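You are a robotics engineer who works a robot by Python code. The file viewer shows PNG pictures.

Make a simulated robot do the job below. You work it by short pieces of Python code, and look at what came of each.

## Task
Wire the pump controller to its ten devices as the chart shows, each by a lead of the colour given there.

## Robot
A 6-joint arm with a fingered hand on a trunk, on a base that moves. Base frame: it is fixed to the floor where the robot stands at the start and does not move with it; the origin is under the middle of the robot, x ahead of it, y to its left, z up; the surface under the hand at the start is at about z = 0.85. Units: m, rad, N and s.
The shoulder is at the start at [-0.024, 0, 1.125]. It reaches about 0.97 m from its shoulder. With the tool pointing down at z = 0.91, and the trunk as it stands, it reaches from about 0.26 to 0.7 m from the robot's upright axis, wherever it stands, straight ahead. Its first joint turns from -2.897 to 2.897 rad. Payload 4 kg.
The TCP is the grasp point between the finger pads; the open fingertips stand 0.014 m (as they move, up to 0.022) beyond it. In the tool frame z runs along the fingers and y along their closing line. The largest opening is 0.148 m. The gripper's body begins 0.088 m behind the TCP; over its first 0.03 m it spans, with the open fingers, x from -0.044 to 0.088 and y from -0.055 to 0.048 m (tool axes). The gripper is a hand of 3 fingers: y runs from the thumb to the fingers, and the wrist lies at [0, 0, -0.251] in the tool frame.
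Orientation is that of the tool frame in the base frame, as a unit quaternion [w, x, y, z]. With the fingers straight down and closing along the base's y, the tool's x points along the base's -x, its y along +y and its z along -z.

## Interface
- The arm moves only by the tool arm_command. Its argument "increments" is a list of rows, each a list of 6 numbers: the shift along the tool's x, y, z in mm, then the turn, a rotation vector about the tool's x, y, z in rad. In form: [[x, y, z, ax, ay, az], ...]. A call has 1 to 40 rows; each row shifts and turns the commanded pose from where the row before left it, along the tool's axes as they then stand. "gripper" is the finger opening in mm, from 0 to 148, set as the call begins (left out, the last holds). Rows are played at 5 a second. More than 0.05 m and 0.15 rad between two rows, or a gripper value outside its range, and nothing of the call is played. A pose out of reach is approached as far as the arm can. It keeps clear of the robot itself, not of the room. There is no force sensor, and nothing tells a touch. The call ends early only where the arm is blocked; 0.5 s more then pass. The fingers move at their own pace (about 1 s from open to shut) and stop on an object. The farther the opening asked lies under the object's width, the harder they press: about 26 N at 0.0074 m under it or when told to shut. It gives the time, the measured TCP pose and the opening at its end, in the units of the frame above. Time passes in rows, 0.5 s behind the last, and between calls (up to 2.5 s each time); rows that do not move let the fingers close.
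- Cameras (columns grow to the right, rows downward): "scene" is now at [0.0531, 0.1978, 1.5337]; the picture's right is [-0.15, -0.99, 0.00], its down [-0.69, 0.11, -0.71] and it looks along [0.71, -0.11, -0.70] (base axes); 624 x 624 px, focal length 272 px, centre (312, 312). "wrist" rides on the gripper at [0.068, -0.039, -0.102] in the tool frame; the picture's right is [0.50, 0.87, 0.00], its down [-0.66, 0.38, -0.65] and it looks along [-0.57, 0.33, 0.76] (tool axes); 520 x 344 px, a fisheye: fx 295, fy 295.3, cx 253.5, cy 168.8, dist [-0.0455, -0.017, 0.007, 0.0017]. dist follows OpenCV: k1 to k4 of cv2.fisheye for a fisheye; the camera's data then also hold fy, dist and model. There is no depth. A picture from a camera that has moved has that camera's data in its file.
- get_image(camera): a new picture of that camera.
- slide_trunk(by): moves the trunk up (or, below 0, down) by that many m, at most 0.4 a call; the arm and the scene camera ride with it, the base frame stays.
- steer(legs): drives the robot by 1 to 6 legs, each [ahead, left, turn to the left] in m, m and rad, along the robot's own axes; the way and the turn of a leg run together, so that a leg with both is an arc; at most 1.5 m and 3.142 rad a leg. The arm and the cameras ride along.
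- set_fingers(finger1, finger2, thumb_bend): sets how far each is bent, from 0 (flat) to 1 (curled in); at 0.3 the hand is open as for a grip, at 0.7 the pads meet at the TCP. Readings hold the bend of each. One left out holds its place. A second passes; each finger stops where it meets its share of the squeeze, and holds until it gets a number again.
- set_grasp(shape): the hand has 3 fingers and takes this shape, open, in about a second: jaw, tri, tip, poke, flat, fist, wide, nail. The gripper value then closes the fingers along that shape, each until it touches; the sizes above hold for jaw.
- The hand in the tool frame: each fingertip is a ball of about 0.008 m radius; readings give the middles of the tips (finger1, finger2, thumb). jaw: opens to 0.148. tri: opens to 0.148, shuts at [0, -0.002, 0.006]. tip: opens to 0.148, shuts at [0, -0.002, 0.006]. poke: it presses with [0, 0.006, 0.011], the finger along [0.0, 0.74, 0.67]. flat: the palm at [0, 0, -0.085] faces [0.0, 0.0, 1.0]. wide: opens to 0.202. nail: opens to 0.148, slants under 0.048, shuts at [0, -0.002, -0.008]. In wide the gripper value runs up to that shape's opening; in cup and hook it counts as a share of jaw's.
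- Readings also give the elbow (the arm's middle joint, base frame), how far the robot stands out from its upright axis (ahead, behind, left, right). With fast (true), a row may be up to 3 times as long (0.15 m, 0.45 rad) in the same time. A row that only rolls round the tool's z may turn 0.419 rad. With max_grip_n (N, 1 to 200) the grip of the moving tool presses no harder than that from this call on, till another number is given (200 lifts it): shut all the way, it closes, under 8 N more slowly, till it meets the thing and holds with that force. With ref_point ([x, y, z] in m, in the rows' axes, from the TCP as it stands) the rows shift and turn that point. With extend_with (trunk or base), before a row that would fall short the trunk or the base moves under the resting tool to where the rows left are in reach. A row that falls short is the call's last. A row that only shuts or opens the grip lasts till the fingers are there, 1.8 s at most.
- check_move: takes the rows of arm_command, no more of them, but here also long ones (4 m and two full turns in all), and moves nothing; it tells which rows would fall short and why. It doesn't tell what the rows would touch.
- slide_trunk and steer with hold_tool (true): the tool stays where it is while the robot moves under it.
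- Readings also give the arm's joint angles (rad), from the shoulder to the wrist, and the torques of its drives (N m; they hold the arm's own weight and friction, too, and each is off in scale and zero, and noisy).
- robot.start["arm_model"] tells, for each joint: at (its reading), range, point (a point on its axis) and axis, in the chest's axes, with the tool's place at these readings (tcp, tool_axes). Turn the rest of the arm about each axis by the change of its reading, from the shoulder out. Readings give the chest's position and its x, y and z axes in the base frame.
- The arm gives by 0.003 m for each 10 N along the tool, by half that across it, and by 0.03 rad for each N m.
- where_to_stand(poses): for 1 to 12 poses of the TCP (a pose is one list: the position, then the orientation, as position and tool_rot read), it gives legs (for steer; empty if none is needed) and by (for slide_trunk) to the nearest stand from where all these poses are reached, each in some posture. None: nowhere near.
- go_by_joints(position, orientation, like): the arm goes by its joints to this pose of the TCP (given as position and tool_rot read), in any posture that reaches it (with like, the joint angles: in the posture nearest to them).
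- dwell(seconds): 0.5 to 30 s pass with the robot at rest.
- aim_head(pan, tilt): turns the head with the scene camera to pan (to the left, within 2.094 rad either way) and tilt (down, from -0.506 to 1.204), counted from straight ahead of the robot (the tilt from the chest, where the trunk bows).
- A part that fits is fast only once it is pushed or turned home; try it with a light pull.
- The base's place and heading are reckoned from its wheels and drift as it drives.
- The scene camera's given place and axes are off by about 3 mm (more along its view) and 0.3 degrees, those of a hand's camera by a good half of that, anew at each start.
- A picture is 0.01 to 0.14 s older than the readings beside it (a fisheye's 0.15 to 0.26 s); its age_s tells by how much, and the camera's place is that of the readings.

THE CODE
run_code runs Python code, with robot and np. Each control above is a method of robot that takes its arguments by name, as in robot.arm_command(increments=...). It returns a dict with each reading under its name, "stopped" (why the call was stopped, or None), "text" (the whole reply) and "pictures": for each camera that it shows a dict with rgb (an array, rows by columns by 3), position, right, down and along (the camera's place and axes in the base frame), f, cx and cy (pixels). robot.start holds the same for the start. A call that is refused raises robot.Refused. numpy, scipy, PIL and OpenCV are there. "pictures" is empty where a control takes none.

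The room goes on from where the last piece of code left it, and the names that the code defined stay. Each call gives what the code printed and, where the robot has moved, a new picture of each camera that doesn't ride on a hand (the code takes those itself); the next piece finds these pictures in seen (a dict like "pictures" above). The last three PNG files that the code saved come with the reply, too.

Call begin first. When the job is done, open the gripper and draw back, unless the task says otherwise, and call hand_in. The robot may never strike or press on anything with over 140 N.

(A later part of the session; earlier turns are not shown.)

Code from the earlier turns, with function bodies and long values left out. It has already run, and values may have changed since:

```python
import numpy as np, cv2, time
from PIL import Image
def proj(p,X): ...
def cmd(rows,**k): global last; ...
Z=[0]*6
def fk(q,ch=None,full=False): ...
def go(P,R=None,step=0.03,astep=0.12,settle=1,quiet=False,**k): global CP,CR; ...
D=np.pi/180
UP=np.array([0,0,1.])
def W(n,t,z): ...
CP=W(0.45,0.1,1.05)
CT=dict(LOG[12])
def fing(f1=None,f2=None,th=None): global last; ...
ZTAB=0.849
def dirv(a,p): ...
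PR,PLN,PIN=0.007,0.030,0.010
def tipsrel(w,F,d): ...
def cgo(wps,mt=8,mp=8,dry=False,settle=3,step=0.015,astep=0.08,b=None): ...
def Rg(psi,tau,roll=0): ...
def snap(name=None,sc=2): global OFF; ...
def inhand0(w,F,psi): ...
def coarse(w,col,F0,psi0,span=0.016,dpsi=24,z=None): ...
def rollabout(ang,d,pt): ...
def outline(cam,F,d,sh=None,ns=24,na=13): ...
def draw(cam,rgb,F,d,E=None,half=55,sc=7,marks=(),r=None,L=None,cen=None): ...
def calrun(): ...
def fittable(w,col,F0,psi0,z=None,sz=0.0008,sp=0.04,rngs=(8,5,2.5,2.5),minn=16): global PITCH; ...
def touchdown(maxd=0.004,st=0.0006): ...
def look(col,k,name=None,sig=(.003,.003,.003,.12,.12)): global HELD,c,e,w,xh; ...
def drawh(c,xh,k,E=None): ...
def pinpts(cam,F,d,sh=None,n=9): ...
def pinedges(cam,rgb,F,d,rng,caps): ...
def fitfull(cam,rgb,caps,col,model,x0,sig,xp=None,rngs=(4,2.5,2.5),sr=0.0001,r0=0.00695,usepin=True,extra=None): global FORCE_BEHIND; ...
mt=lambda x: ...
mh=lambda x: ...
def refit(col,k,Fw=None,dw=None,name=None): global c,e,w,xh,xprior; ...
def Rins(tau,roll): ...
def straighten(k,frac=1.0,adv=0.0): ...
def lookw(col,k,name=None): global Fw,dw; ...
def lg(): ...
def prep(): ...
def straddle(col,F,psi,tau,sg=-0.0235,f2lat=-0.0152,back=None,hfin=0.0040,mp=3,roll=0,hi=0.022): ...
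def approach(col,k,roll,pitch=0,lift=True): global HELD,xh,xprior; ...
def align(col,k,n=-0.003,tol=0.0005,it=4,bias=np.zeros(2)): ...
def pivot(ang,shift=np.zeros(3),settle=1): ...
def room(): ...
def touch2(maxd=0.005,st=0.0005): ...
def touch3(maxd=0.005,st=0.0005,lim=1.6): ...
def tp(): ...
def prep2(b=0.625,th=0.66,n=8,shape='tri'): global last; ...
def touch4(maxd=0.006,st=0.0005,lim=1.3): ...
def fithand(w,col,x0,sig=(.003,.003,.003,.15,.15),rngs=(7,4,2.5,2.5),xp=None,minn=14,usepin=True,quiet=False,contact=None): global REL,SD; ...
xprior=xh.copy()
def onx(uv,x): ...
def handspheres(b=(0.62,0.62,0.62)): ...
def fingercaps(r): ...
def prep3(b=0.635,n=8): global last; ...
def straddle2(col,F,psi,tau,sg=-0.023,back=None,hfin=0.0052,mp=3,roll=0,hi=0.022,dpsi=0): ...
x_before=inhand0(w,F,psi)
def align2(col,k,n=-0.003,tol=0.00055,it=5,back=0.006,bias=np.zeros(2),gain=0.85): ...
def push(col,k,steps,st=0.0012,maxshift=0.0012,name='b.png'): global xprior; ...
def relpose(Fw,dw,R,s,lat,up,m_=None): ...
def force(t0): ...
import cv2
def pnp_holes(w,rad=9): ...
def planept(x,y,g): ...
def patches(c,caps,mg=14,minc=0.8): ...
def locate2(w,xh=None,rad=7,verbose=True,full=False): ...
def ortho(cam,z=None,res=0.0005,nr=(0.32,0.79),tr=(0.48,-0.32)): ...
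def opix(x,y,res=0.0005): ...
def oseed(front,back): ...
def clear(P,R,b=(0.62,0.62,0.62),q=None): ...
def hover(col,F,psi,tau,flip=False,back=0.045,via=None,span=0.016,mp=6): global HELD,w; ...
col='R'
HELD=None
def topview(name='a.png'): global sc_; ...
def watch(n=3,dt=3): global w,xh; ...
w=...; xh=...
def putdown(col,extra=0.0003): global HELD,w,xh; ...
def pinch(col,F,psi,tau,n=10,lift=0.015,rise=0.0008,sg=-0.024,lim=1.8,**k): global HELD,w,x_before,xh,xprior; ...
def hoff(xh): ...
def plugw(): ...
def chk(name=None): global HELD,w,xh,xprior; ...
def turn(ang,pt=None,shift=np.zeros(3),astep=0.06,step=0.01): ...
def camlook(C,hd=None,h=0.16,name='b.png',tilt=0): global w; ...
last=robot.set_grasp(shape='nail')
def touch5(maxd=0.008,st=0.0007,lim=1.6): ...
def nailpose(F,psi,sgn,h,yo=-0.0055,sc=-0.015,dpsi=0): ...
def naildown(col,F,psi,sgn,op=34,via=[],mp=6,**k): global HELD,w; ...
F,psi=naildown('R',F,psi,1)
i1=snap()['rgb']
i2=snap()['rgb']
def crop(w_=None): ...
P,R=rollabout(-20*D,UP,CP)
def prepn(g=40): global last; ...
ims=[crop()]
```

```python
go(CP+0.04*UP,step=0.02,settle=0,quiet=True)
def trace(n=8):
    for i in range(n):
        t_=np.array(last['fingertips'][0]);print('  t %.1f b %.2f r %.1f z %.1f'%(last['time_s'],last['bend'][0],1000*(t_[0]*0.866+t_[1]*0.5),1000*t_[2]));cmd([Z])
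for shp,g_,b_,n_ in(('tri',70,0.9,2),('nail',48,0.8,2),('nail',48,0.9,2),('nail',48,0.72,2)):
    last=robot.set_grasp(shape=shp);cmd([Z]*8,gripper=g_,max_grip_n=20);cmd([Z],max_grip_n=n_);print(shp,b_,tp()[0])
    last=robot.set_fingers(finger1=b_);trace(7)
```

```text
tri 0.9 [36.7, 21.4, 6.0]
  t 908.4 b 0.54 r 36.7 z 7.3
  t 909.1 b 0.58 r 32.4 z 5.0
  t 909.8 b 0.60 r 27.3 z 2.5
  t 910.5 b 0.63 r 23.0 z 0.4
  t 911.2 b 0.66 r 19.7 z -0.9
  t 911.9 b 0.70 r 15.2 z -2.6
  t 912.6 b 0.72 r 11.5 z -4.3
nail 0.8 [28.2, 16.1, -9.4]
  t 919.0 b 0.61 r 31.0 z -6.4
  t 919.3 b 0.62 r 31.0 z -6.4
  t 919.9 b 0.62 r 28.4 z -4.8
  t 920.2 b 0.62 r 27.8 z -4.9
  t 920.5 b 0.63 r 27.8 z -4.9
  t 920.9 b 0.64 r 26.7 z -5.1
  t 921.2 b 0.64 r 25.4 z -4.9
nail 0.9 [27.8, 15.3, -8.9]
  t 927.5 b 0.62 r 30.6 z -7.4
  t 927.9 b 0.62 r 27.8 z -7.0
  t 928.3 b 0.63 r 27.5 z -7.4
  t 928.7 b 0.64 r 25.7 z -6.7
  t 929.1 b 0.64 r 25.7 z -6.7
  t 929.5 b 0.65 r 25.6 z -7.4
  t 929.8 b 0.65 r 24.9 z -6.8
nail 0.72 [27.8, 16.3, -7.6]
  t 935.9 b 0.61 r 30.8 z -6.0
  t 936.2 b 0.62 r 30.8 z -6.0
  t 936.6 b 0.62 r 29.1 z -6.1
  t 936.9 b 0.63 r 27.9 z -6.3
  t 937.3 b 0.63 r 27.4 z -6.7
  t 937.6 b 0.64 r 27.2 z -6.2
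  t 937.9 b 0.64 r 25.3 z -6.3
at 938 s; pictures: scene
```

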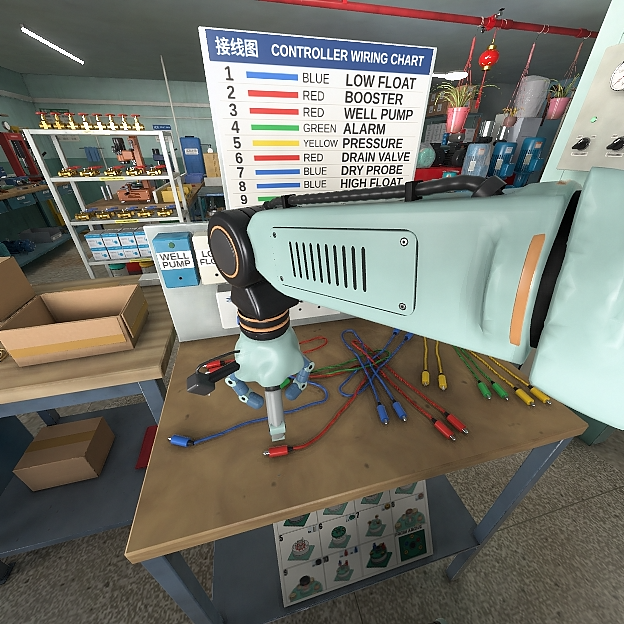

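```python
def pinch(col,F,psi,tau,n=10,lift=0.015,rise=0.0003,sg=-0.024,lim=1.8,bt=0.85,b0=0.65,**k):
    global w,xh,x_before,HELD,xprior
    F,psi,o,ims=straddle2(col,F,psi,tau,sg=sg,**k)
    fing(b0,b0,None);cmd([Z]);touch5(lim=lim,st=0.0005)
    go(CP+rise*UP,settle=1,quiet=True,max_grip_n=n)
    w=snap();F,psi,im=fittable(w,col,F,psi,rngs=(5,2.5,2.5));tipsrel(w,F,dirv(psi,0));ims.append(im)
    x_before=inhand0(w,F,psi);fing(bt,bt,None);cmd([Z]*2);lg()
    go(CP+0.003*UP,step=0.001,settle=0,quiet=True);go(CP+(lift-0.003)*UP,step=0.004,settle=2,quiet=True);w=snap('b.png',3)
    x0=x_before.copy();x0[:3]+=(np.array(last['fingertips'])[:2].mean(0)-np.array([0,0.0075,0.006]))*0.8
    xh,im=fithand(w,col,x0,xp=x0);ims.append(im);HELD=xh;xprior=xh.copy();lg();print('depth %.1f'%(REL[:2,2].mean()*1000),'h0 %.1f'%hoff(xh))
    h=max(i.shape[0] for i in ims);Image.fromarray(np.hstack([cv2.resize(i,(h*i.shape[1]//i.shape[0],h)) for i in ims[-3:]])).save('a.png')
    return F,psi
prep3()
F,psi=hover('R',W(0.425,0.268,ZTAB+PR),105*D,42*D,span=0.02)
F,psi=pinch('R',F,psi,42*D,n=10,bt=0.85)
```

```text
949.0 [0.63, 0.63, 1.0] [[18.1, 10.5, 6.2], [-18.4, 11.3, 6.1], [0.0, 27.4, -37.6]] [-1.6, -12.31, 0.56, -7.3, 0.12, -0.02, 0.01]
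cgo True 17 rows dip 0 err 0.0000 jump 0.06 table 32.1 tip panel 186.5 cam j6 1.21..1.37 qend [ 0.04 -0.04  0.    1.87  0.78  1.27  1.15]
at ntz [0.4474 0.2331 0.9038] err [-1.8  0.2  1.7] [-6.7  1.   7.6] j [0.035, -0.044, 0.0, 1.866, 0.773, 1.274, 1.154]
coarse 0.99 moved 4.8 mm
fit ntz [0.4236 0.2724 0.8557] psi 97.8 pitch 0.4 {0: (48, 0.1), 1: (13, -0.03), 3: (9, 0.09), 4: (6, 0.27)}
cgo True 3 rows dip 0 err 0.0000 jump 0.06 table 19.5 tip panel 191.9 cam-plug0 j6 1.10..1.21 qend [-0.02 -0.14  0.    2.04  0.84  1.1   1.21]
at ntz [0.4222 0.2522 0.8912] err [-0.3 -0.3  1.6] [-5.3  1.3  9.8] j [-0.021, -0.143, 0.0, 2.035, 0.827, 1.114, 1.22]
fit ntz [0.4233 0.2721 0.8558] psi 98.0 pitch 0.2 {0: (27, 0.07), 1: (13, 0.02), 3: (9, -0.01), 4: (6, -0.02)}
tips rel plug (along,left,up) f1,f2,th [[-23.6, -18.3, 17.3], [-24.6, 18.2, 16.8], [-67.1, -0.2, 39.2]]
fit ntz [0.4237 0.2724 0.8565] psi 97.7 pitch 0.7 {0: (30, 0.03), 1: (13, -0.06), 3: (9, -0.02), 4: (6, -0.02)}
tips rel plug (along,left,up) f1,f2,th [[-23.6, -17.3, 10.1], [-24.8, 19.2, 9.7], [-67.2, 0.5, 32.0]]
fit ntz [0.4236 0.2721 0.8561] psi 98.0 pitch -0.2 {0: (34, -0.03), 1: (13, -0.01), 3: (9, -0.04), 4: (6, 0.02)}
tips rel plug (along,left,up) f1,f2,th [[-23.2, -18.2, 5.3], [-24.1, 18.3, 5.0], [-66.6, 0.0, 27.3]]
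tq [-0.71, -11.61, 0.71, -6.57, 0.66, 0.24, 0.03] j [-0.023, -0.119, 0.0, 2.065, 0.848, 1.077, 1.175]
bend [0.65, 0.65, 1.0] gap 0.0363 tips [[15.0, 8.4, 5.1], [-15.1, 9.8, 5.3], [-0.4, 28.3, -39.0]] 
touch after 5.5 mm [ 1.37  1.03 -0.36] z 0.8686
fit ntz [0.4223 0.273  0.8559] psi 100.3 pitch -0.3 {0: (33, 0.01), 1: (13, -0.02), 3: (9, 0.03), 4: (6, -0.05)}
tips rel plug (along,left,up) f1,f2,th [[-22.7, -14.4, 3.7], [-22.4, 14.4, 2.3], [-68.4, 2.1, 21.9]]
bend [0.66, 0.67, 1.0] gap 0.0365 tips [[14.6, 6.1, 5.4], [-12.2, 6.2, 5.3], [-0.5, 27.9, -38.4]] 
   967.1 [0.66, 0.67, 1.0] [[14.6, 6.1, 5.4], [-12.2, 6.2, 5.3], [-0.5, 27.9, -38.4]] [-0.94, -11.19, 0.22, -6.59, 0.7, 0.3, 0.04]
hand tip [  1.5 -16.   29.9] tau 40.1 yaw 1.9 r 7.00 n [24, 13, 7, 5, 9] sd 0.5 maxres 0.13 rel [[-22.9, -14.2, 4.5], [-23.9, 12.6, 4.5], [-68.6, -1.4, 24.5]]
   969.4 [0.66, 0.67, 1.0] [[14.6, 6.1, 5.4], [-12.2, 6.2, 5.3], [0.2, 27.9, -39.0]] [-0.56, -10.65, 0.23, -6.57, 0.72, 0.29, 0.0]
depth 4.5 h0 3.4
at 969 s; pictures: scene, b.png, a.png
```

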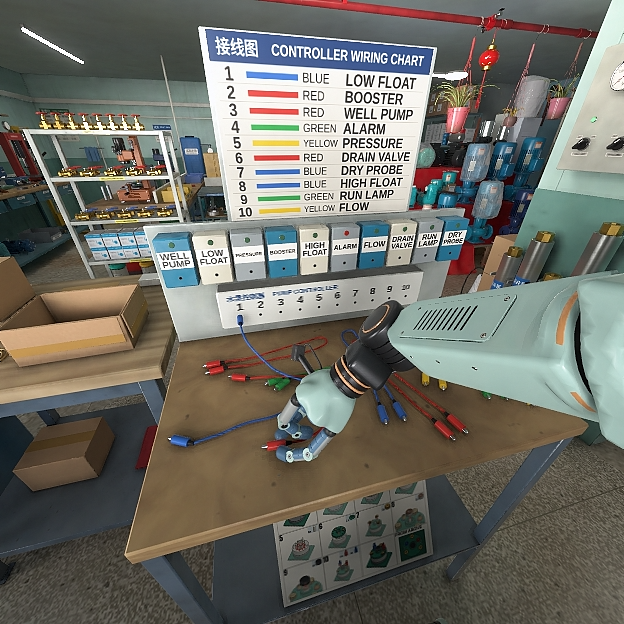

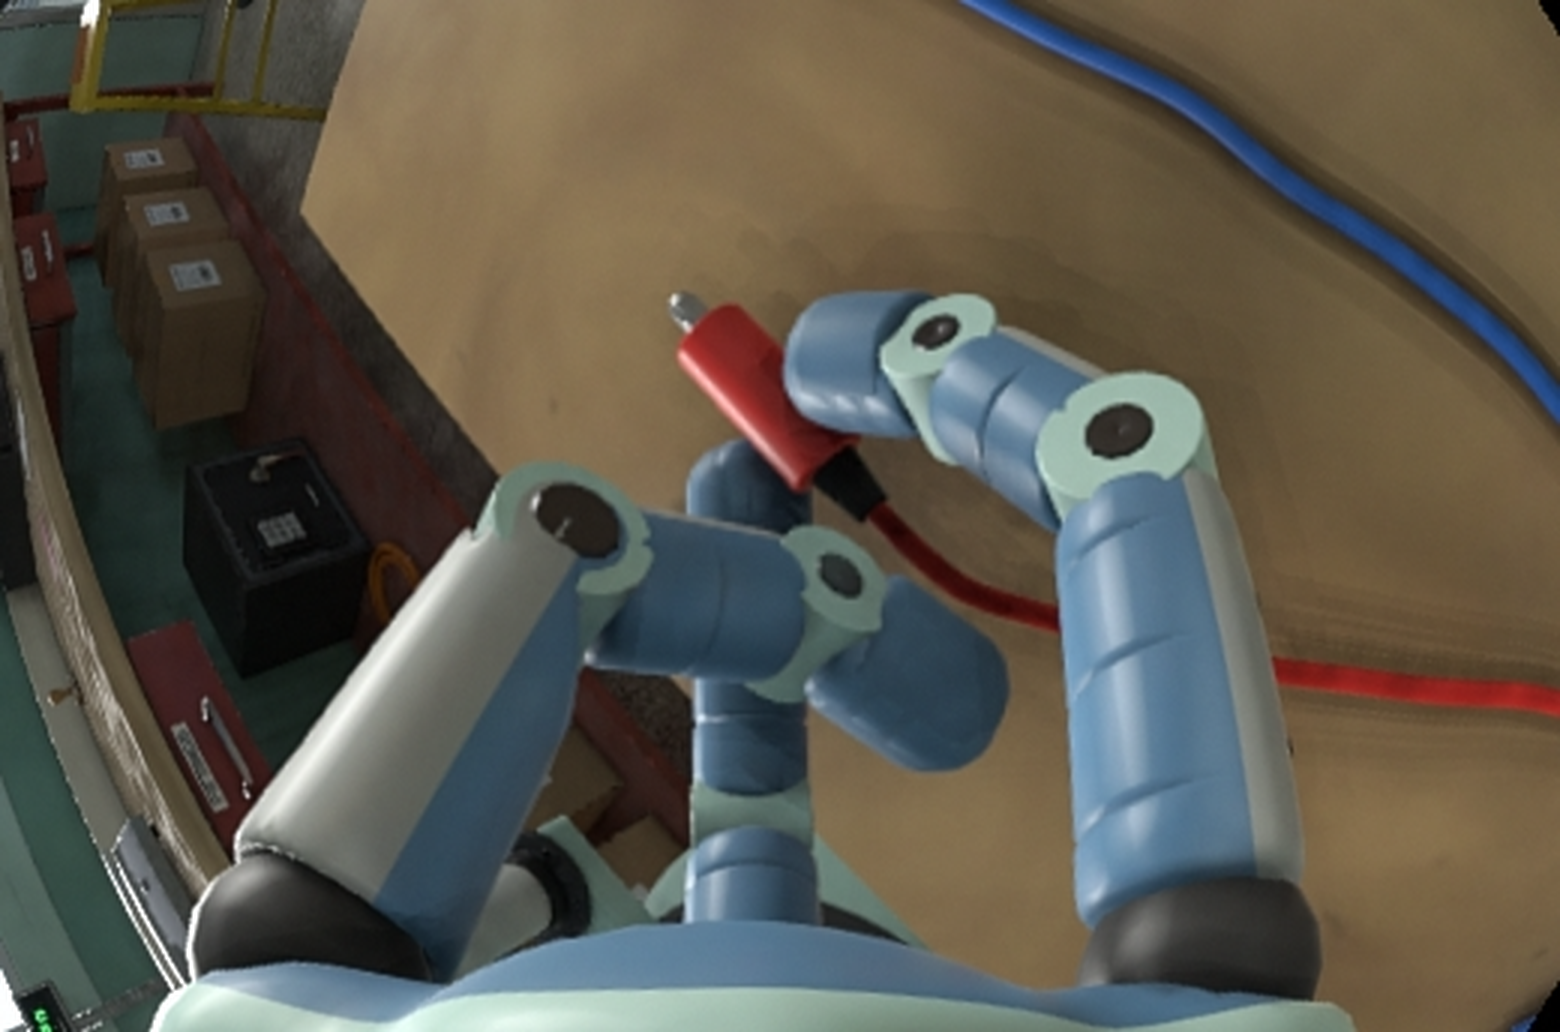

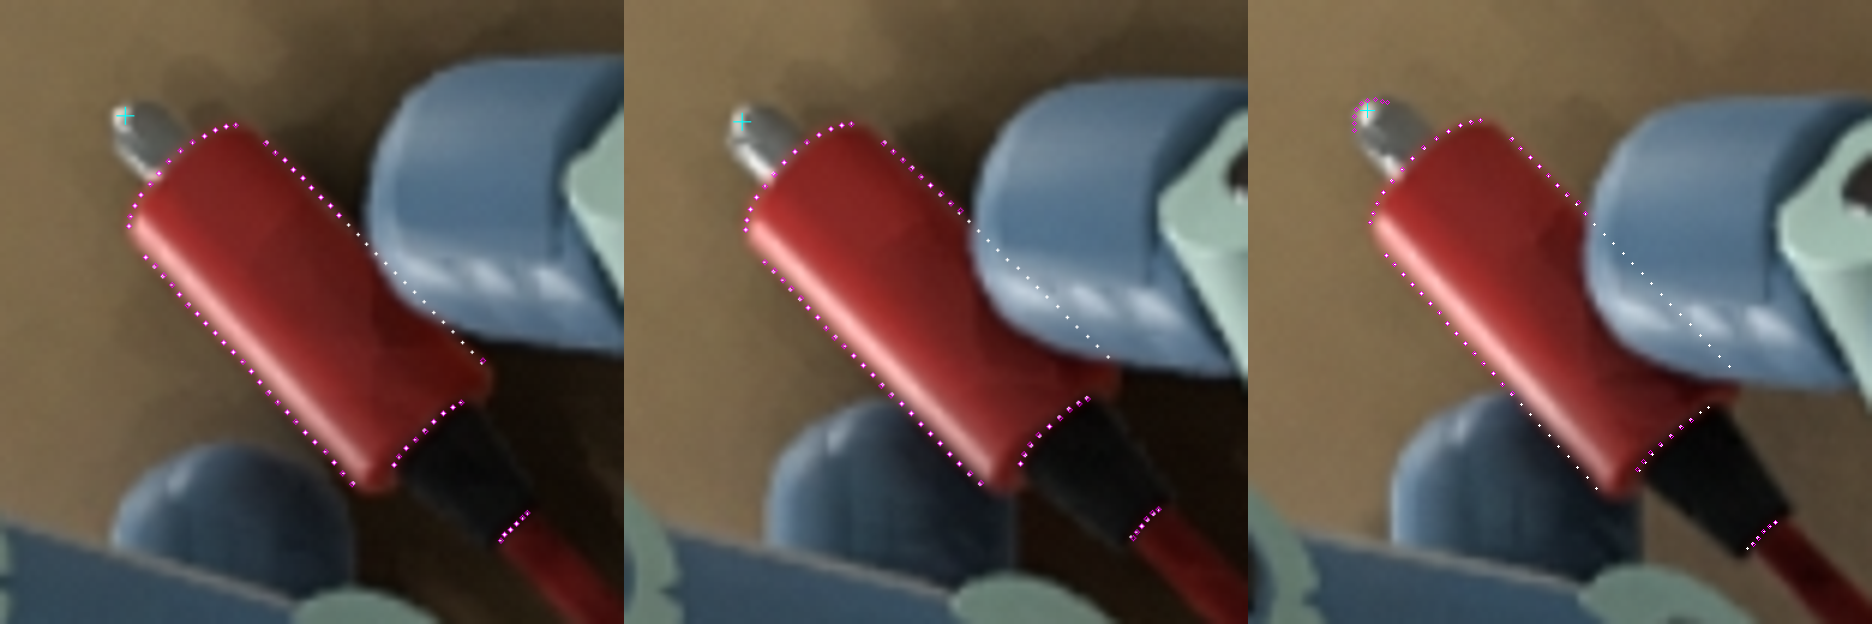

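```python
def chk(name=None):
    global w,xh,HELD,xprior
    w=snap(name,3);xh,im=fithand(w,col,xh,xp=xprior,rngs=(6,4,2.5,2.5),quiet=True);HELD=xh;xprior=xh.copy();F_,d_=mh(xh)
    r=REL[:2].mean(0)*1000
    print('   px',np.round(proj(CT,np.array([F_,F_-0.024*d_])),1).tolist(),'tau %.1f yaw %.1f s %.1f depth %.1f corr %.1f'%(xh[3]/D,xh[4]/D,r[0],r[2],r[2]+1.4*r[1]),tp()[:2]);return im
chk()
turn(-35*D,shift=W(0.015,0.0,0.008));chk()
turn(70*D,shift=W(-0.02,0.0,0.0));chk()
turn(-35*D,shift=W(0.005,0.0,-0.008));chk()
for n in(14,18):
    cmd([Z]*5,max_grip_n=n);print(n);chk()
```

```text
px [[235.9, 111.0], [268.2, 145.7]] tau 40.0 yaw 2.0 s -23.4 depth 4.5 corr 3.4 [[14.6, 6.1, 5.4], [-12.2, 6.2, 5.3]]
cgo True 11 rows dip 0 err 0.0000 jump 0.05 table 13.5 plug panel 202.9 cam-plug0 j6 0.58..1.05 qend [-0.17 -0.33  0.    2.26  0.88  0.58  1.73]
at ntz [0.4385 0.2524 0.89  ] err [-1.2  0.1  1.4] [-3.9  2.4 10.8] j [-0.166, -0.33, 0.0, 2.253, 0.864, 0.59, 1.738]
   px [[235.7, 112.6], [269.8, 145.1]] tau 38.9 yaw -1.1 s -23.2 depth 5.4 corr 4.7 [[14.6, 6.1, 5.4], [-12.2, 6.2, 5.3]]
cgo True 22 rows dip 0 err 0.0000 jump 0.05 table 16.8 plug panel 164.1 wrist j6 0.62..1.49 qend [-0.07  0.09  0.    1.73  0.62  1.49  0.91]
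at ntz [0.4143 0.2505 0.8907] err [-2.4 -2.3  2.1] [-2.5  0.2  6.1] j [-0.075, 0.082, 0.0, 1.731, 0.618, 1.492, 0.909]
   px [[237.5, 110.8], [270.7, 144.6]] tau 38.5 yaw 1.2 s -22.9 depth 6.4 corr 4.4 [[14.6, 6.1, 5.4], [-10.3, 5.7, 5.5]]
cgo True 11 rows dip 0 err 0.0000 jump 0.04 table 12.2 plug panel 172.3 wrist j6 1.09..1.45 qend [-0.02 -0.13  0.    2.05  0.85  1.09  1.19]
at ntz [0.4229 0.2536 0.883 ] err [-0.7  0.8  2.4] [-3.3  0.3  3.5] j [-0.023, -0.133, 0.0, 2.051, 0.84, 1.091, 1.199]
   px [[238.0, 111.2], [270.5, 145.1]] tau 40.6 yaw 0.8 s -22.8 depth 5.7 corr 4.0 [[14.6, 6.1, 5.4], [-10.3, 5.7, 5.5]]
14
   px [[237.9, 111.3], [270.5, 145.0]] tau 40.4 yaw 0.6 s -22.8 depth 5.7 corr 4.0 [[14.6, 6.1, 5.4], [-10.3, 5.7, 5.5]]
18
   px [[237.9, 111.3], [270.5, 145.0]] tau 40.5 yaw 0.5 s -22.8 depth 5.7 corr 4.0 [[14.6, 6.1, 5.4], [-10.3, 5.7, 5.5]]
at 983 s; pictures: scene
```

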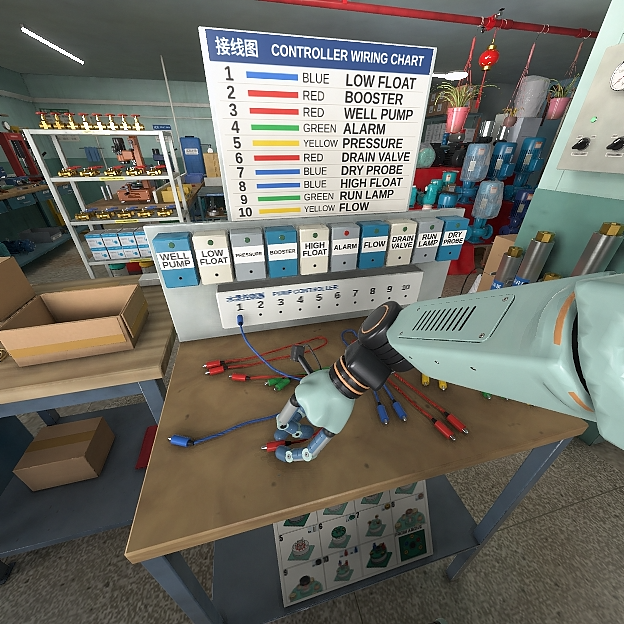

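```python
def stress():
    chk()
    turn(-35*D,shift=W(0.015,0.0,0.008));chk()
    turn(70*D,shift=W(-0.02,0.0,0.0));chk()
    turn(-35*D,shift=W(0.005,0.0,-0.008));chk()
F,psi=putdown('R')
F,psi=pinch('R',F,psi,44*D,n=17,bt=0.97)
stress()
```

```text
bend [0.64, 0.63, 1.0] gap 0.0384 tips [[16.9, 10.1, 5.5], [-17.6, 10.4, 5.6], [0.0, 26.5, -42.5]] 
coarse 0.85 moved 2.7 mm
fit ntz [0.4224 0.2744 0.8559] psi 99.4 pitch -0.3 {0: (29, -0.05), 1: (13, 0.01), 3: (6, 0.02), 4: (6, -0.03)}
cgo True 1 rows dip 0 err 0.0000 jump 0.05 table 19.5 tip panel 203.6 cam-plug0 j6 1.13..1.13 qend [-0.   -0.13  0.    2.05  0.87  1.13  1.16]
at ntz [0.4205 0.2547 0.8925] err [-1.1  0.6  3.3] [-2.5  1.1  9.1] j [-0.005, -0.131, 0.0, 2.039, 0.862, 1.145, 1.164]
fit ntz [0.4225 0.2748 0.8561] psi 99.3 pitch 0.9 {0: (27, 0.02), 1: (13, 0.02), 3: (6, -0.0), 4: (6, -0.0)}
tips rel plug (along,left,up) f1,f2,th [[-24.4, -17.2, 18.5], [-24.3, 19.3, 17.7], [-68.0, 1.4, 36.8]]
fit ntz [0.4225 0.2745 0.8561] psi 99.8 pitch -0.6 {0: (31, 0.06), 1: (13, -0.02), 3: (9, 0.06), 4: (6, 0.1)}
tips rel plug (along,left,up) f1,f2,th [[-24.3, -17.3, 8.4], [-24.0, 19.2, 7.7], [-69.1, 1.4, 27.3]]
fit ntz [0.4227 0.2745 0.8564] psi 99.0 pitch -0.2 {0: (34, 0.04), 1: (13, -0.05), 3: (9, 0.01), 4: (6, 0.11)}
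tips rel plug (along,left,up) f1,f2,th [[-24.7, -18.7, 6.5], [-24.7, 17.8, 5.7], [-68.1, -1.2, 24.6]]
tq [-0.96, -11.92, 0.23, -6.3, 0.73, 0.3, 0.02] j [-0.003, -0.103, 0.0, 2.063, 0.881, 1.11, 1.117]
bend [0.65, 0.65, 0.99] gap 0.0365 tips [[15.1, 8.2, 5.5], [-14.6, 9.7, 5.9], [0.0, 28.3, -38.6]] 
touch after 5.5 mm [ 1.04  0.84 -0.25] z 0.8687
fit ntz [0.4218 0.2747 0.8563] psi 102.0 pitch 0.0 {0: (33, 0.05), 1: (13, 0.01), 3: (9, 0.05), 4: (5, 0.1)}
tips rel plug (along,left,up) f1,f2,th [[-22.8, -16.3, 2.5], [-22.4, 14.8, 2.9], [-66.4, 1.6, 19.8]]
bend [0.67, 0.69, 1.0] gap 0.0357 tips [[13.6, 5.8, 4.2], [-10.4, 5.7, 3.1], [0.1, 28.3, -39.6]] 
   1004.4 [0.67, 0.69, 1.0] [[13.6, 5.8, 4.2], [-10.4, 5.7, 3.1], [0.1, 28.3, -39.6]] [-0.76, -11.6, 0.2, -6.62, 0.7, 0.34, 0.0]
hand tip [  1.3 -15.7  28.4] tau 42.9 yaw 0.3 r 6.99 n [23, 13, 6, 6, 9] sd 0.6 maxres 0.46 rel [[-22.9, -12.4, 3.1], [-23.7, 11.6, 4.0], [-69.3, 0.9, 19.9]]
   1006.8 [0.67, 0.69, 1.0] [[13.6, 5.8, 4.2], [-10.4, 5.7, 3.1], [0.1, 28.3, -39.6]] [-0.92, -10.83, 0.54, -6.68, 0.7, 0.35, 0.0]
depth 3.6 h0 0.8
   px [[235.8, 112.6], [267.7, 147.3]] tau 42.9 yaw 0.5 s -23.4 depth 3.7 corr 2.9 [[13.6, 5.8, 4.2], [-10.4, 5.7, 3.1]]
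cgo True 11 rows dip 0 err 0.0000 jump 0.05 table 15.7 plug panel 202.0 cam-plug0 j6 0.59..1.07 qend [-0.14 -0.32  0.    2.27  0.98  0.59  1.61]
at ntz [0.4383 0.2548 0.8923] err [-1.4  0.6  3.3] [-4.6 -6.5  3.8] j [-0.15, -0.333, 0.0, 2.271, 0.96, 0.593, 1.625]
   px [[235.6, 113.8], [268.9, 147.0]] tau 41.7 yaw -1.4 s -23.2 depth 4.5 corr 3.7 [[13.6, 5.8, 4.2], [-10.4, 5.7, 3.1]]
cgo True 22 rows dip 0 err 0.0000 jump 0.05 table 19.0 plug panel 157.2 wrist j6 0.64..1.52 qend [-0.07  0.11  0.    1.72  0.64  1.52  0.88]
at ntz [0.4151 0.255  0.8911] err [-2.5  0.6  2.1] [-2.1 -2.9  9. ] j [-0.073, 0.105, 0.0, 1.714, 0.634, 1.522, 0.883]
   px [[236.6, 112.3], [268.9, 146.7]] tau 42.0 yaw 0.5 s -23.6 depth 4.6 corr 3.8 [[14.0, 6.1, 3.7], [-10.4, 5.7, 3.1]]
cgo True 11 rows dip 0 err 0.0000 jump 0.04 table 15.0 plug panel 165.5 wrist j6 1.12..1.48 qend [-0.   -0.11  0.    2.05  0.88  1.12  1.14]
at ntz [0.4222 0.2555 0.8823] err [-1.5  1.   1.3] [-6.5 -4.9  8.5] j [-0.01, -0.12, 0.0, 2.049, 0.869, 1.119, 1.147]
   px [[236.7, 112.7], [268.8, 146.9]] tau 42.8 yaw -0.0 s -23.7 depth 4.7 corr 3.7 [[14.0, 6.1, 3.7], [-10.4, 5.7, 3.1]]
at 1017 s; pictures: scene, b.png, a.png
```

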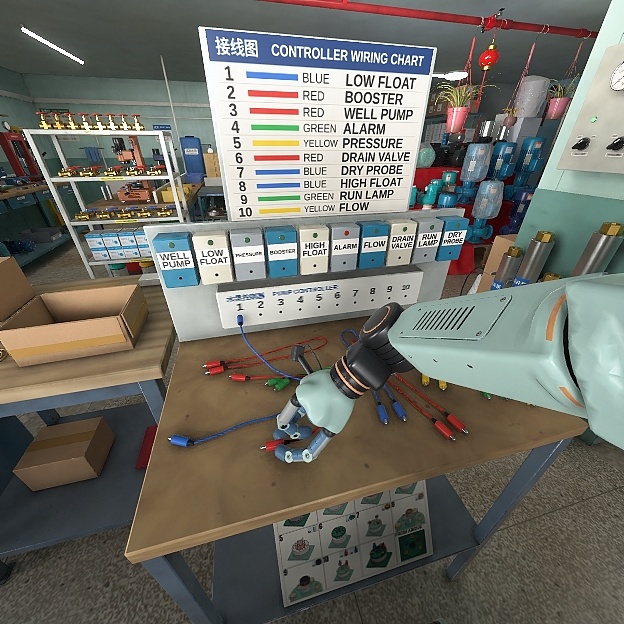

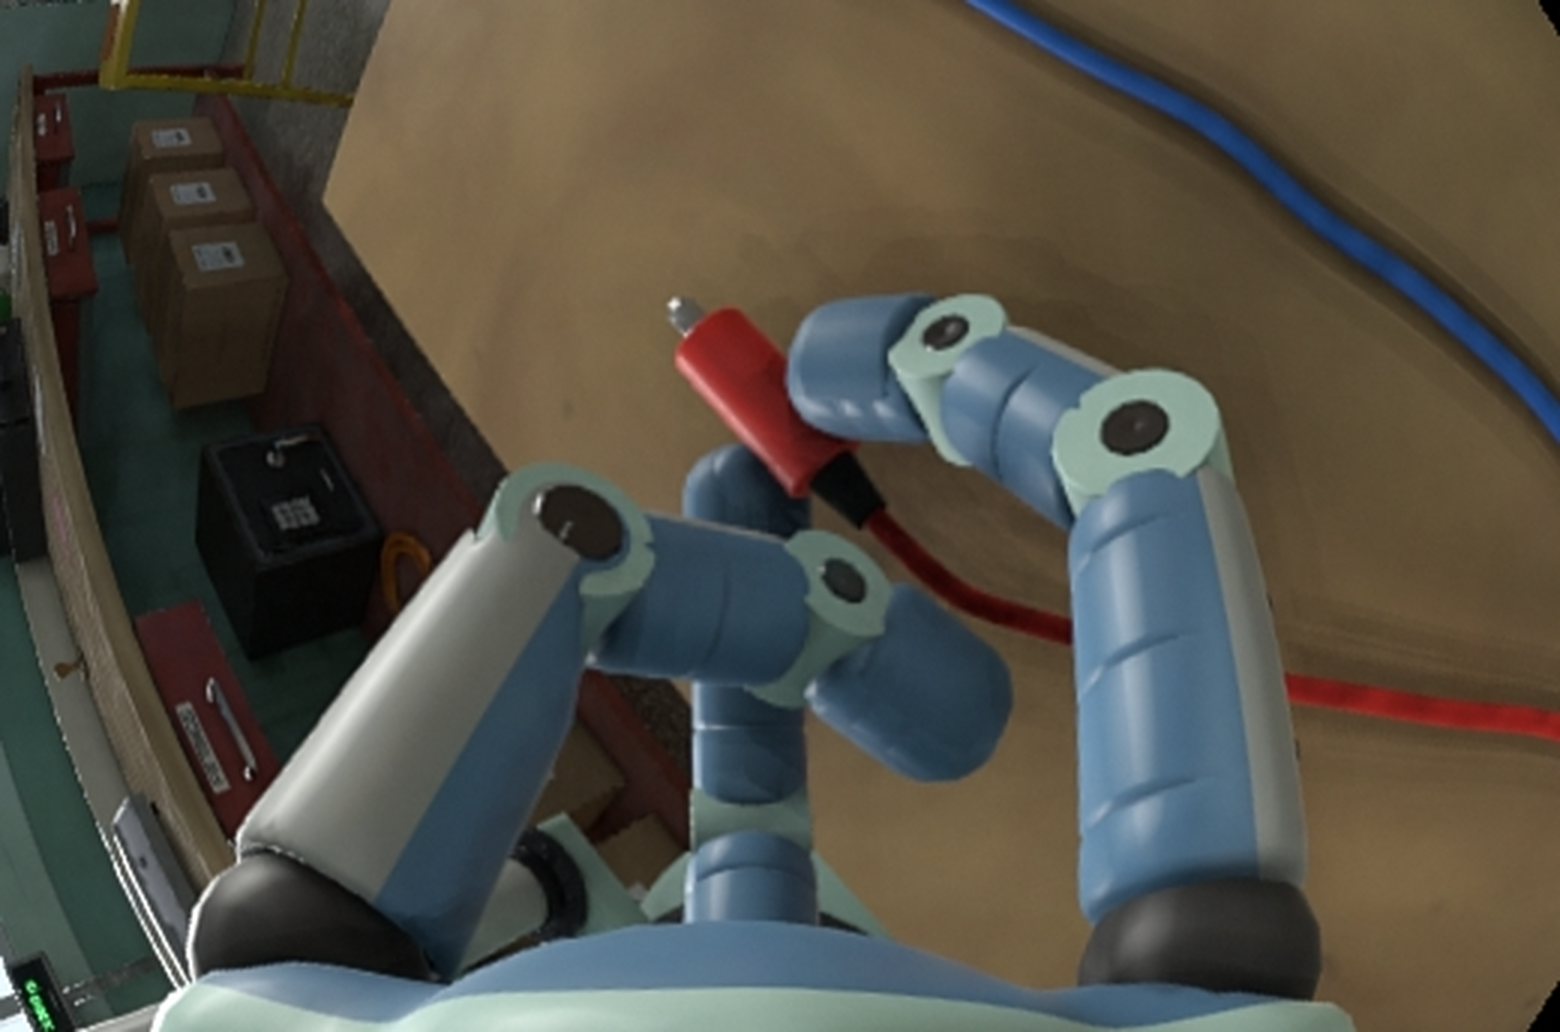

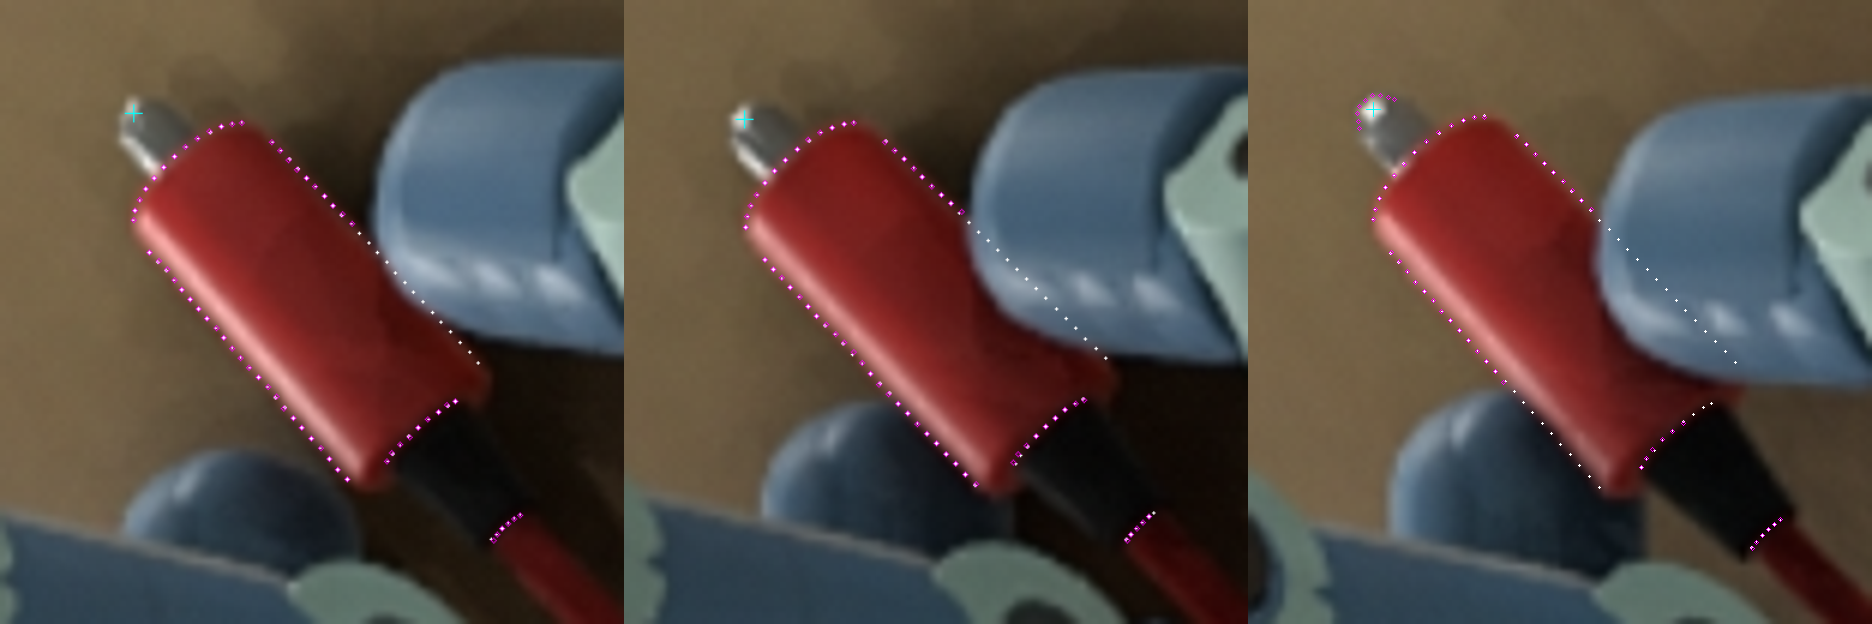

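```python
F,psi=putdown('R')
F,psi=pinch('R',F,psi,46*D,n=26,bt=1.0)
stress()
```

```text
bend [0.64, 0.63, 1.0] gap 0.0358 tips [[19.7, 9.4, 4.6], [-18.8, 9.9, 3.3], [-0.4, 28.4, -37.9]] 
coarse 0.86 moved 3.2 mm
fit ntz [0.4223 0.2767 0.8562] psi 100.9 pitch 0.1 {0: (29, 0.08), 1: (13, -0.04), 3: (9, 0.09), 4: (6, 0.11)}
cgo True 1 rows dip 0 err 0.0000 jump 0.05 table 19.9 tip panel 202.0 cam-plug0 j6 1.17..1.17 qend [ 0.01 -0.11  0.    2.04  0.9   1.17  1.11]
at ntz [0.4207 0.2552 0.8934] err [-1.3 -0.4  3.5] [-8.3 -3.8  6.2] j [0.005, -0.115, 0.0, 2.035, 0.892, 1.169, 1.114]
fit ntz [0.4216 0.2774 0.8561] psi 100.8 pitch 0.7 {0: (25, 0.03), 1: (13, -0.03), 3: (8, -0.03), 4: (6, -0.01)}
tips rel plug (along,left,up) f1,f2,th [[-22.8, -17.5, 19.0], [-24.0, 17.7, 18.4], [-67.6, 0.2, 36.6]]
fit ntz [0.4222 0.2769 0.8561] psi 101.2 pitch 0.0 {0: (29, 0.04), 1: (13, -0.02), 3: (9, 0.05), 4: (6, 0.1)}
tips rel plug (along,left,up) f1,f2,th [[-22.8, -17.3, 9.2], [-23.7, 17.9, 8.6], [-68.5, 0.5, 27.4]]
fit ntz [0.4222 0.2768 0.8559] psi 100.7 pitch 0.1 {0: (32, 0.05), 1: (13, -0.02), 3: (9, 0.06), 4: (6, 0.09)}
tips rel plug (along,left,up) f1,f2,th [[-23.4, -17.5, 5.8], [-24.6, 17.7, 5.2], [-69.2, -0.1, 24.0]]
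tq [-0.77, -11.78, 0.13, -6.54, 0.68, 0.32, 0.04] j [0.007, -0.087, 0.0, 2.063, 0.911, 1.136, 1.065]
bend [0.65, 0.65, 1.0] gap 0.0365 tips [[14.9, 7.8, 5.9], [-14.9, 9.1, 6.1], [-0.2, 28.6, -39.1]] 
touch after 5.5 mm [ 1.45  0.52 -0.63] z 0.8682
fit ntz [0.4204 0.2773 0.856 ] psi 103.6 pitch -1.1 {0: (34, -0.0), 1: (13, 0.01), 3: (9, 0.06), 4: (4, 0.08)}
tips rel plug (along,left,up) f1,f2,th [[-24.6, -15.2, 2.2], [-24.8, 14.9, 2.7], [-70.0, 1.4, 19.4]]
bend [0.69, 0.68, 1.0] gap 0.0364 tips [[11.8, 3.6, 3.5], [-13.2, 4.5, 3.6], [0.3, 27.5, -39.2]] 
   1038.2 [0.69, 0.68, 1.0] [[11.1, 2.6, 4.5], [-13.2, 4.5, 3.6], [0.0, 28.2, -40.5]] [-1.07, -12.03, 0.29, -6.53, 0.76, 0.38, -0.01]
hand tip [ -2.6 -18.7  29.8] tau 42.0 yaw -1.9 r 7.00 n [26, 13, 4, 4, 9] sd 0.7 maxres 0.27 rel [[-23.9, -12.6, 4.5], [-25.1, 11.7, 3.9], [-72.7, 0.1, 20.8]]
   1040.4 [0.69, 0.68, 1.0] [[11.1, 2.6, 4.5], [-13.2, 4.5, 3.6], [0.0, 28.2, -40.5]] [-0.47, -11.06, 0.71, -7.03, 0.71, 0.42, 0.03]
depth 4.2 h0 0.3
   px [[227.2, 114.2], [259.8, 146.6]] tau 41.9 yaw -2.0 s -24.5 depth 4.3 corr 3.7 [[11.1, 2.6, 4.5], [-13.2, 4.5, 3.6]]
cgo True 11 rows dip 0 err 0.0000 jump 0.05 table 16.7 dip panel 202.4 cam-plug0 j6 0.63..1.11 qend [-0.11 -0.32  0.    2.29  1.08  0.63  1.48]
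at ntz [0.438 0.255 0.891] err [-0.5  1.2  2.8] [-6.2 -3.6 10.9] j [-0.117, -0.326, 0.0, 2.286, 1.054, 0.632, 1.496]
   px [[227.3, 115.2], [261.2, 145.8]] tau 40.5 yaw -4.3 s -25.3 depth 5.6 corr 4.2 [[12.5, 3.3, 3.1], [-13.0, 4.8, 3.9]]
cgo True 22 rows dip 0 err 0.0000 jump 0.05 table 19.6 plug panel 150.8 wrist j6 0.67..1.55 qend [-0.06  0.13  0.    1.7   0.65  1.55  0.85]
at ntz [0.4152 0.2543 0.8914] err [-1.4  0.3  3.2] [-5.3  0.5 10. ] j [-0.068, 0.129, 0.0, 1.696, 0.642, 1.56, 0.859]
   px [[228.1, 114.3], [261.4, 145.7]] tau 41.0 yaw -3.0 s -24.9 depth 5.7 corr 5.1 [[11.6, 2.6, 3.2], [-13.0, 4.8, 3.9]]
cgo True 11 rows dip 0 err 0.0000 jump 0.05 table 15.8 dip panel 159.4 wrist j6 1.15..1.51 qend [ 0.02 -0.1   0.    2.05  0.91  1.15  1.08]
at ntz [0.4215 0.2539 0.8813] err [-0.8 -0.2  1.1] [-5.8 -1.7  8.9] j [0.012, -0.101, 0.0, 2.049, 0.899, 1.157, 1.089]
   px [[228.3, 114.6], [261.3, 146.2]] tau 41.5 yaw -3.0 s -24.9 depth 5.7 corr 4.7 [[11.6, 2.6, 3.2], [-13.0, 4.8, 3.9]]
at 1051 s; pictures: scene, b.png, a.png
```

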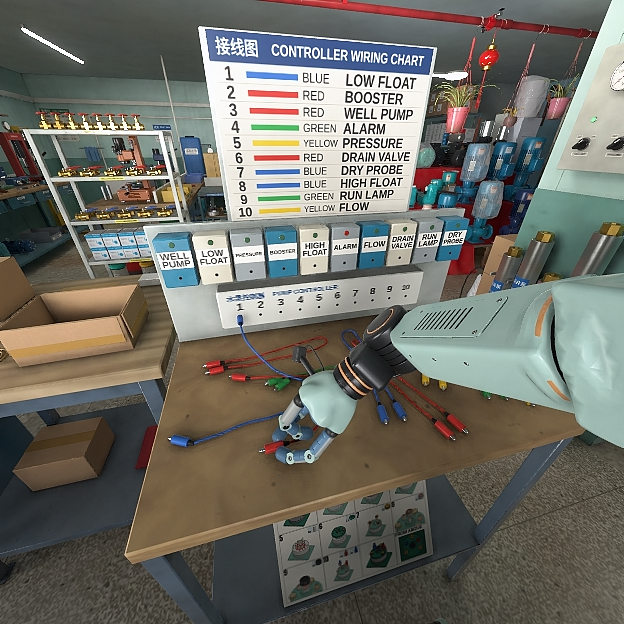

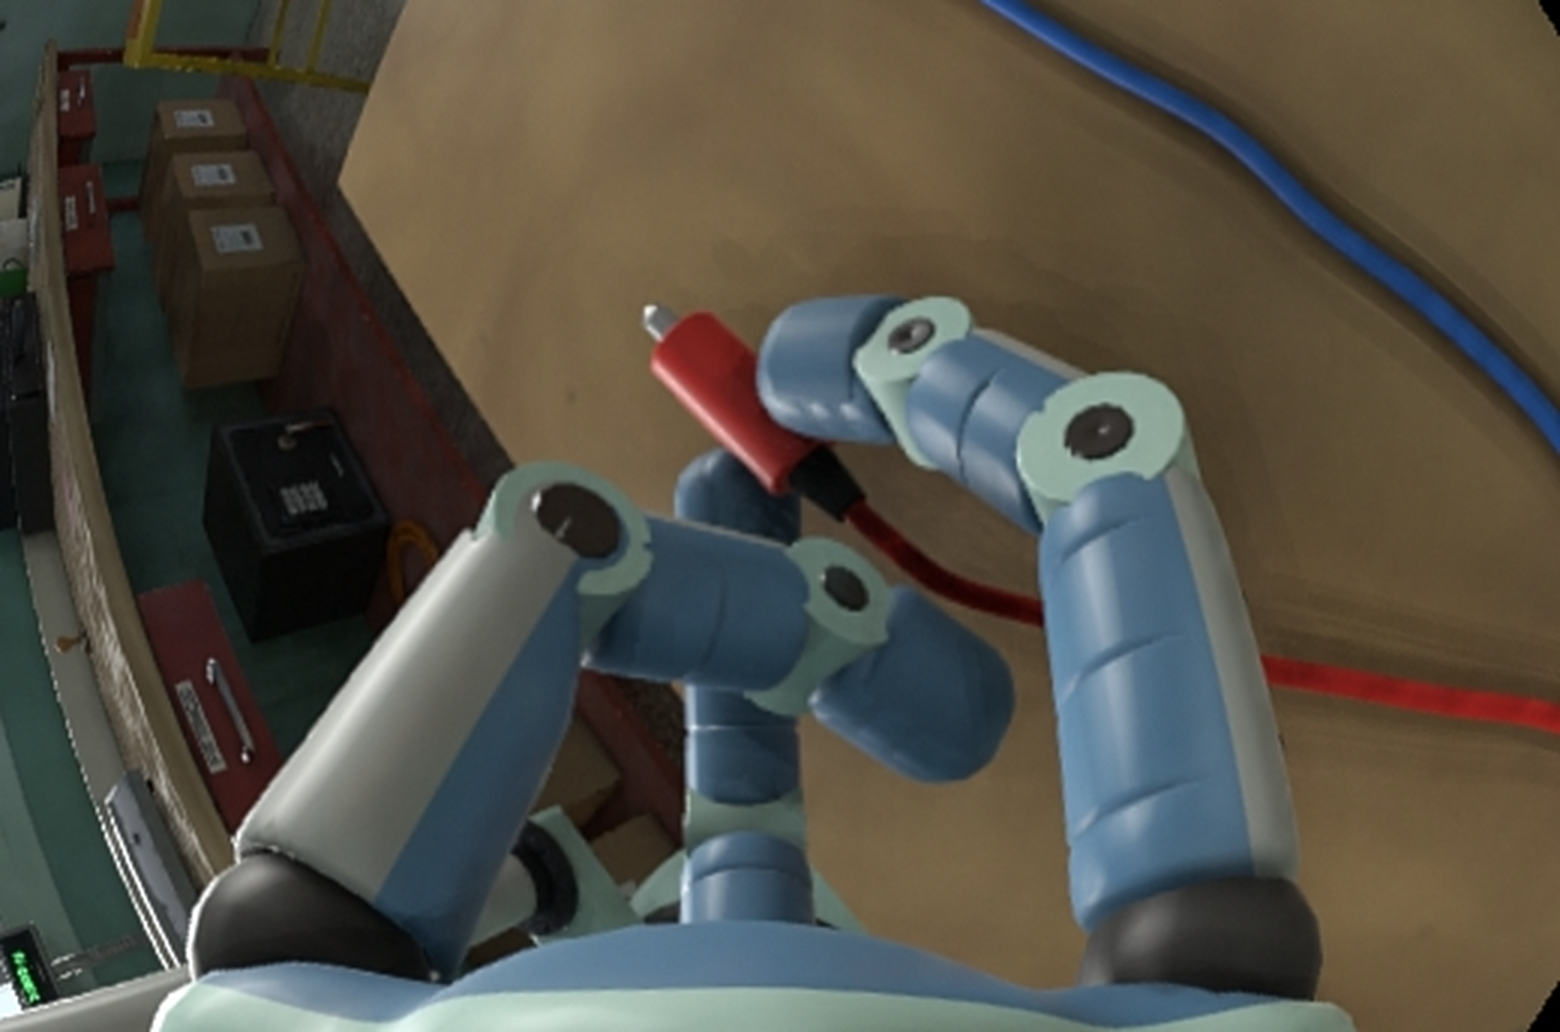

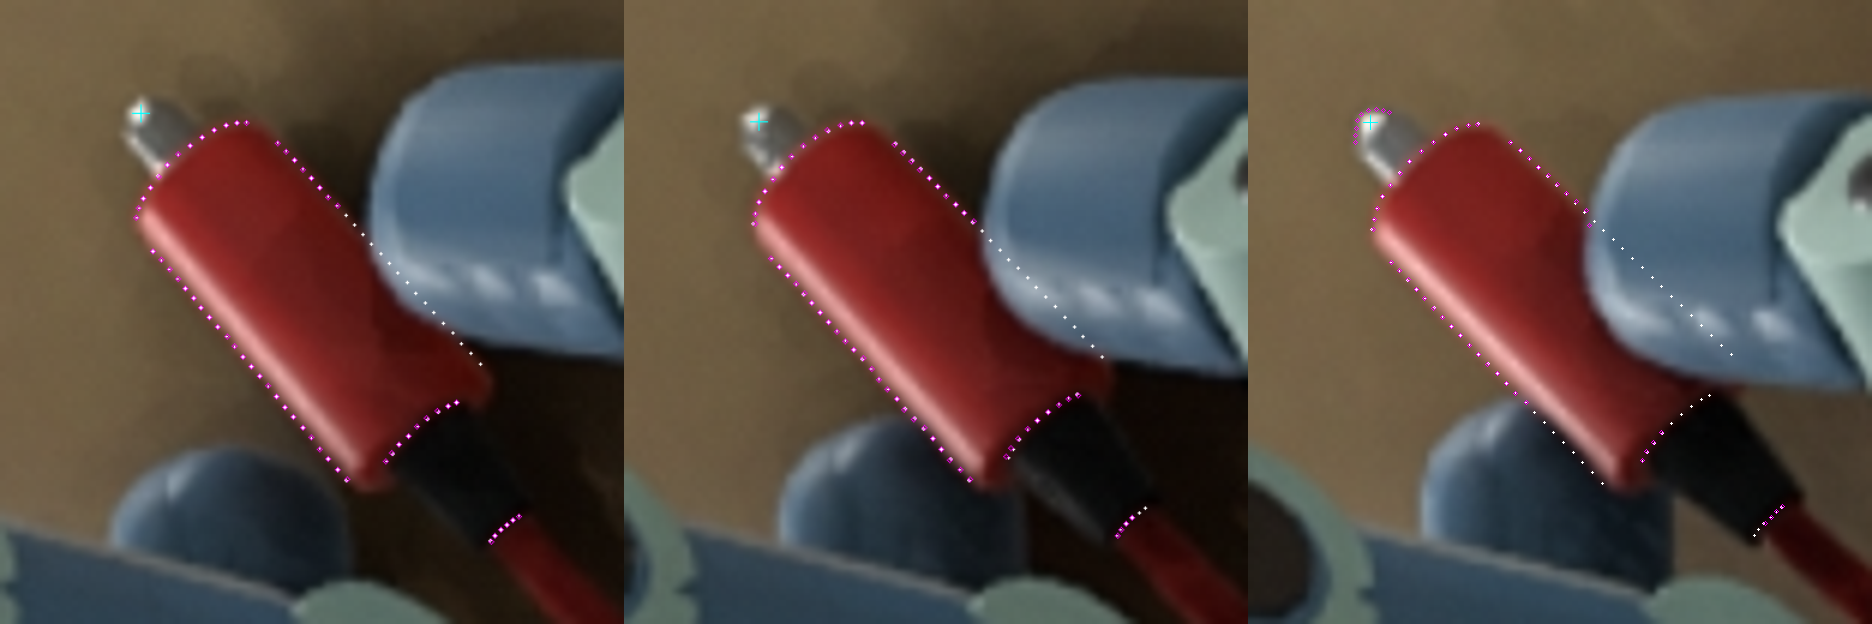

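```python
for i in range(3):
    go(CP+W(0.015,-0.02,0.055),step=0.012,settle=2,quiet=True);chk()
topview()
```

```text
px [[228.1, 114.6], [261.4, 146.0]] tau 41.1 yaw -3.2 s -24.9 depth 5.7 corr 4.9 [[11.6, 2.6, 3.2], [-13.0, 4.8, 3.9]]
   px [[227.8, 114.5], [261.3, 145.9]] tau 40.3 yaw -2.9 s -25.0 depth 6.1 corr 5.0 [[11.6, 2.6, 3.2], [-13.0, 4.8, 3.9]]
   px [[227.3, 114.9], [261.6, 145.8]] tau 39.7 yaw -3.8 s -24.7 depth 5.8 corr 5.1 [[11.6, 2.6, 3.2], [-13.0, 4.8, 3.9]]
at 1057 s; pictures: scene, a.png
```

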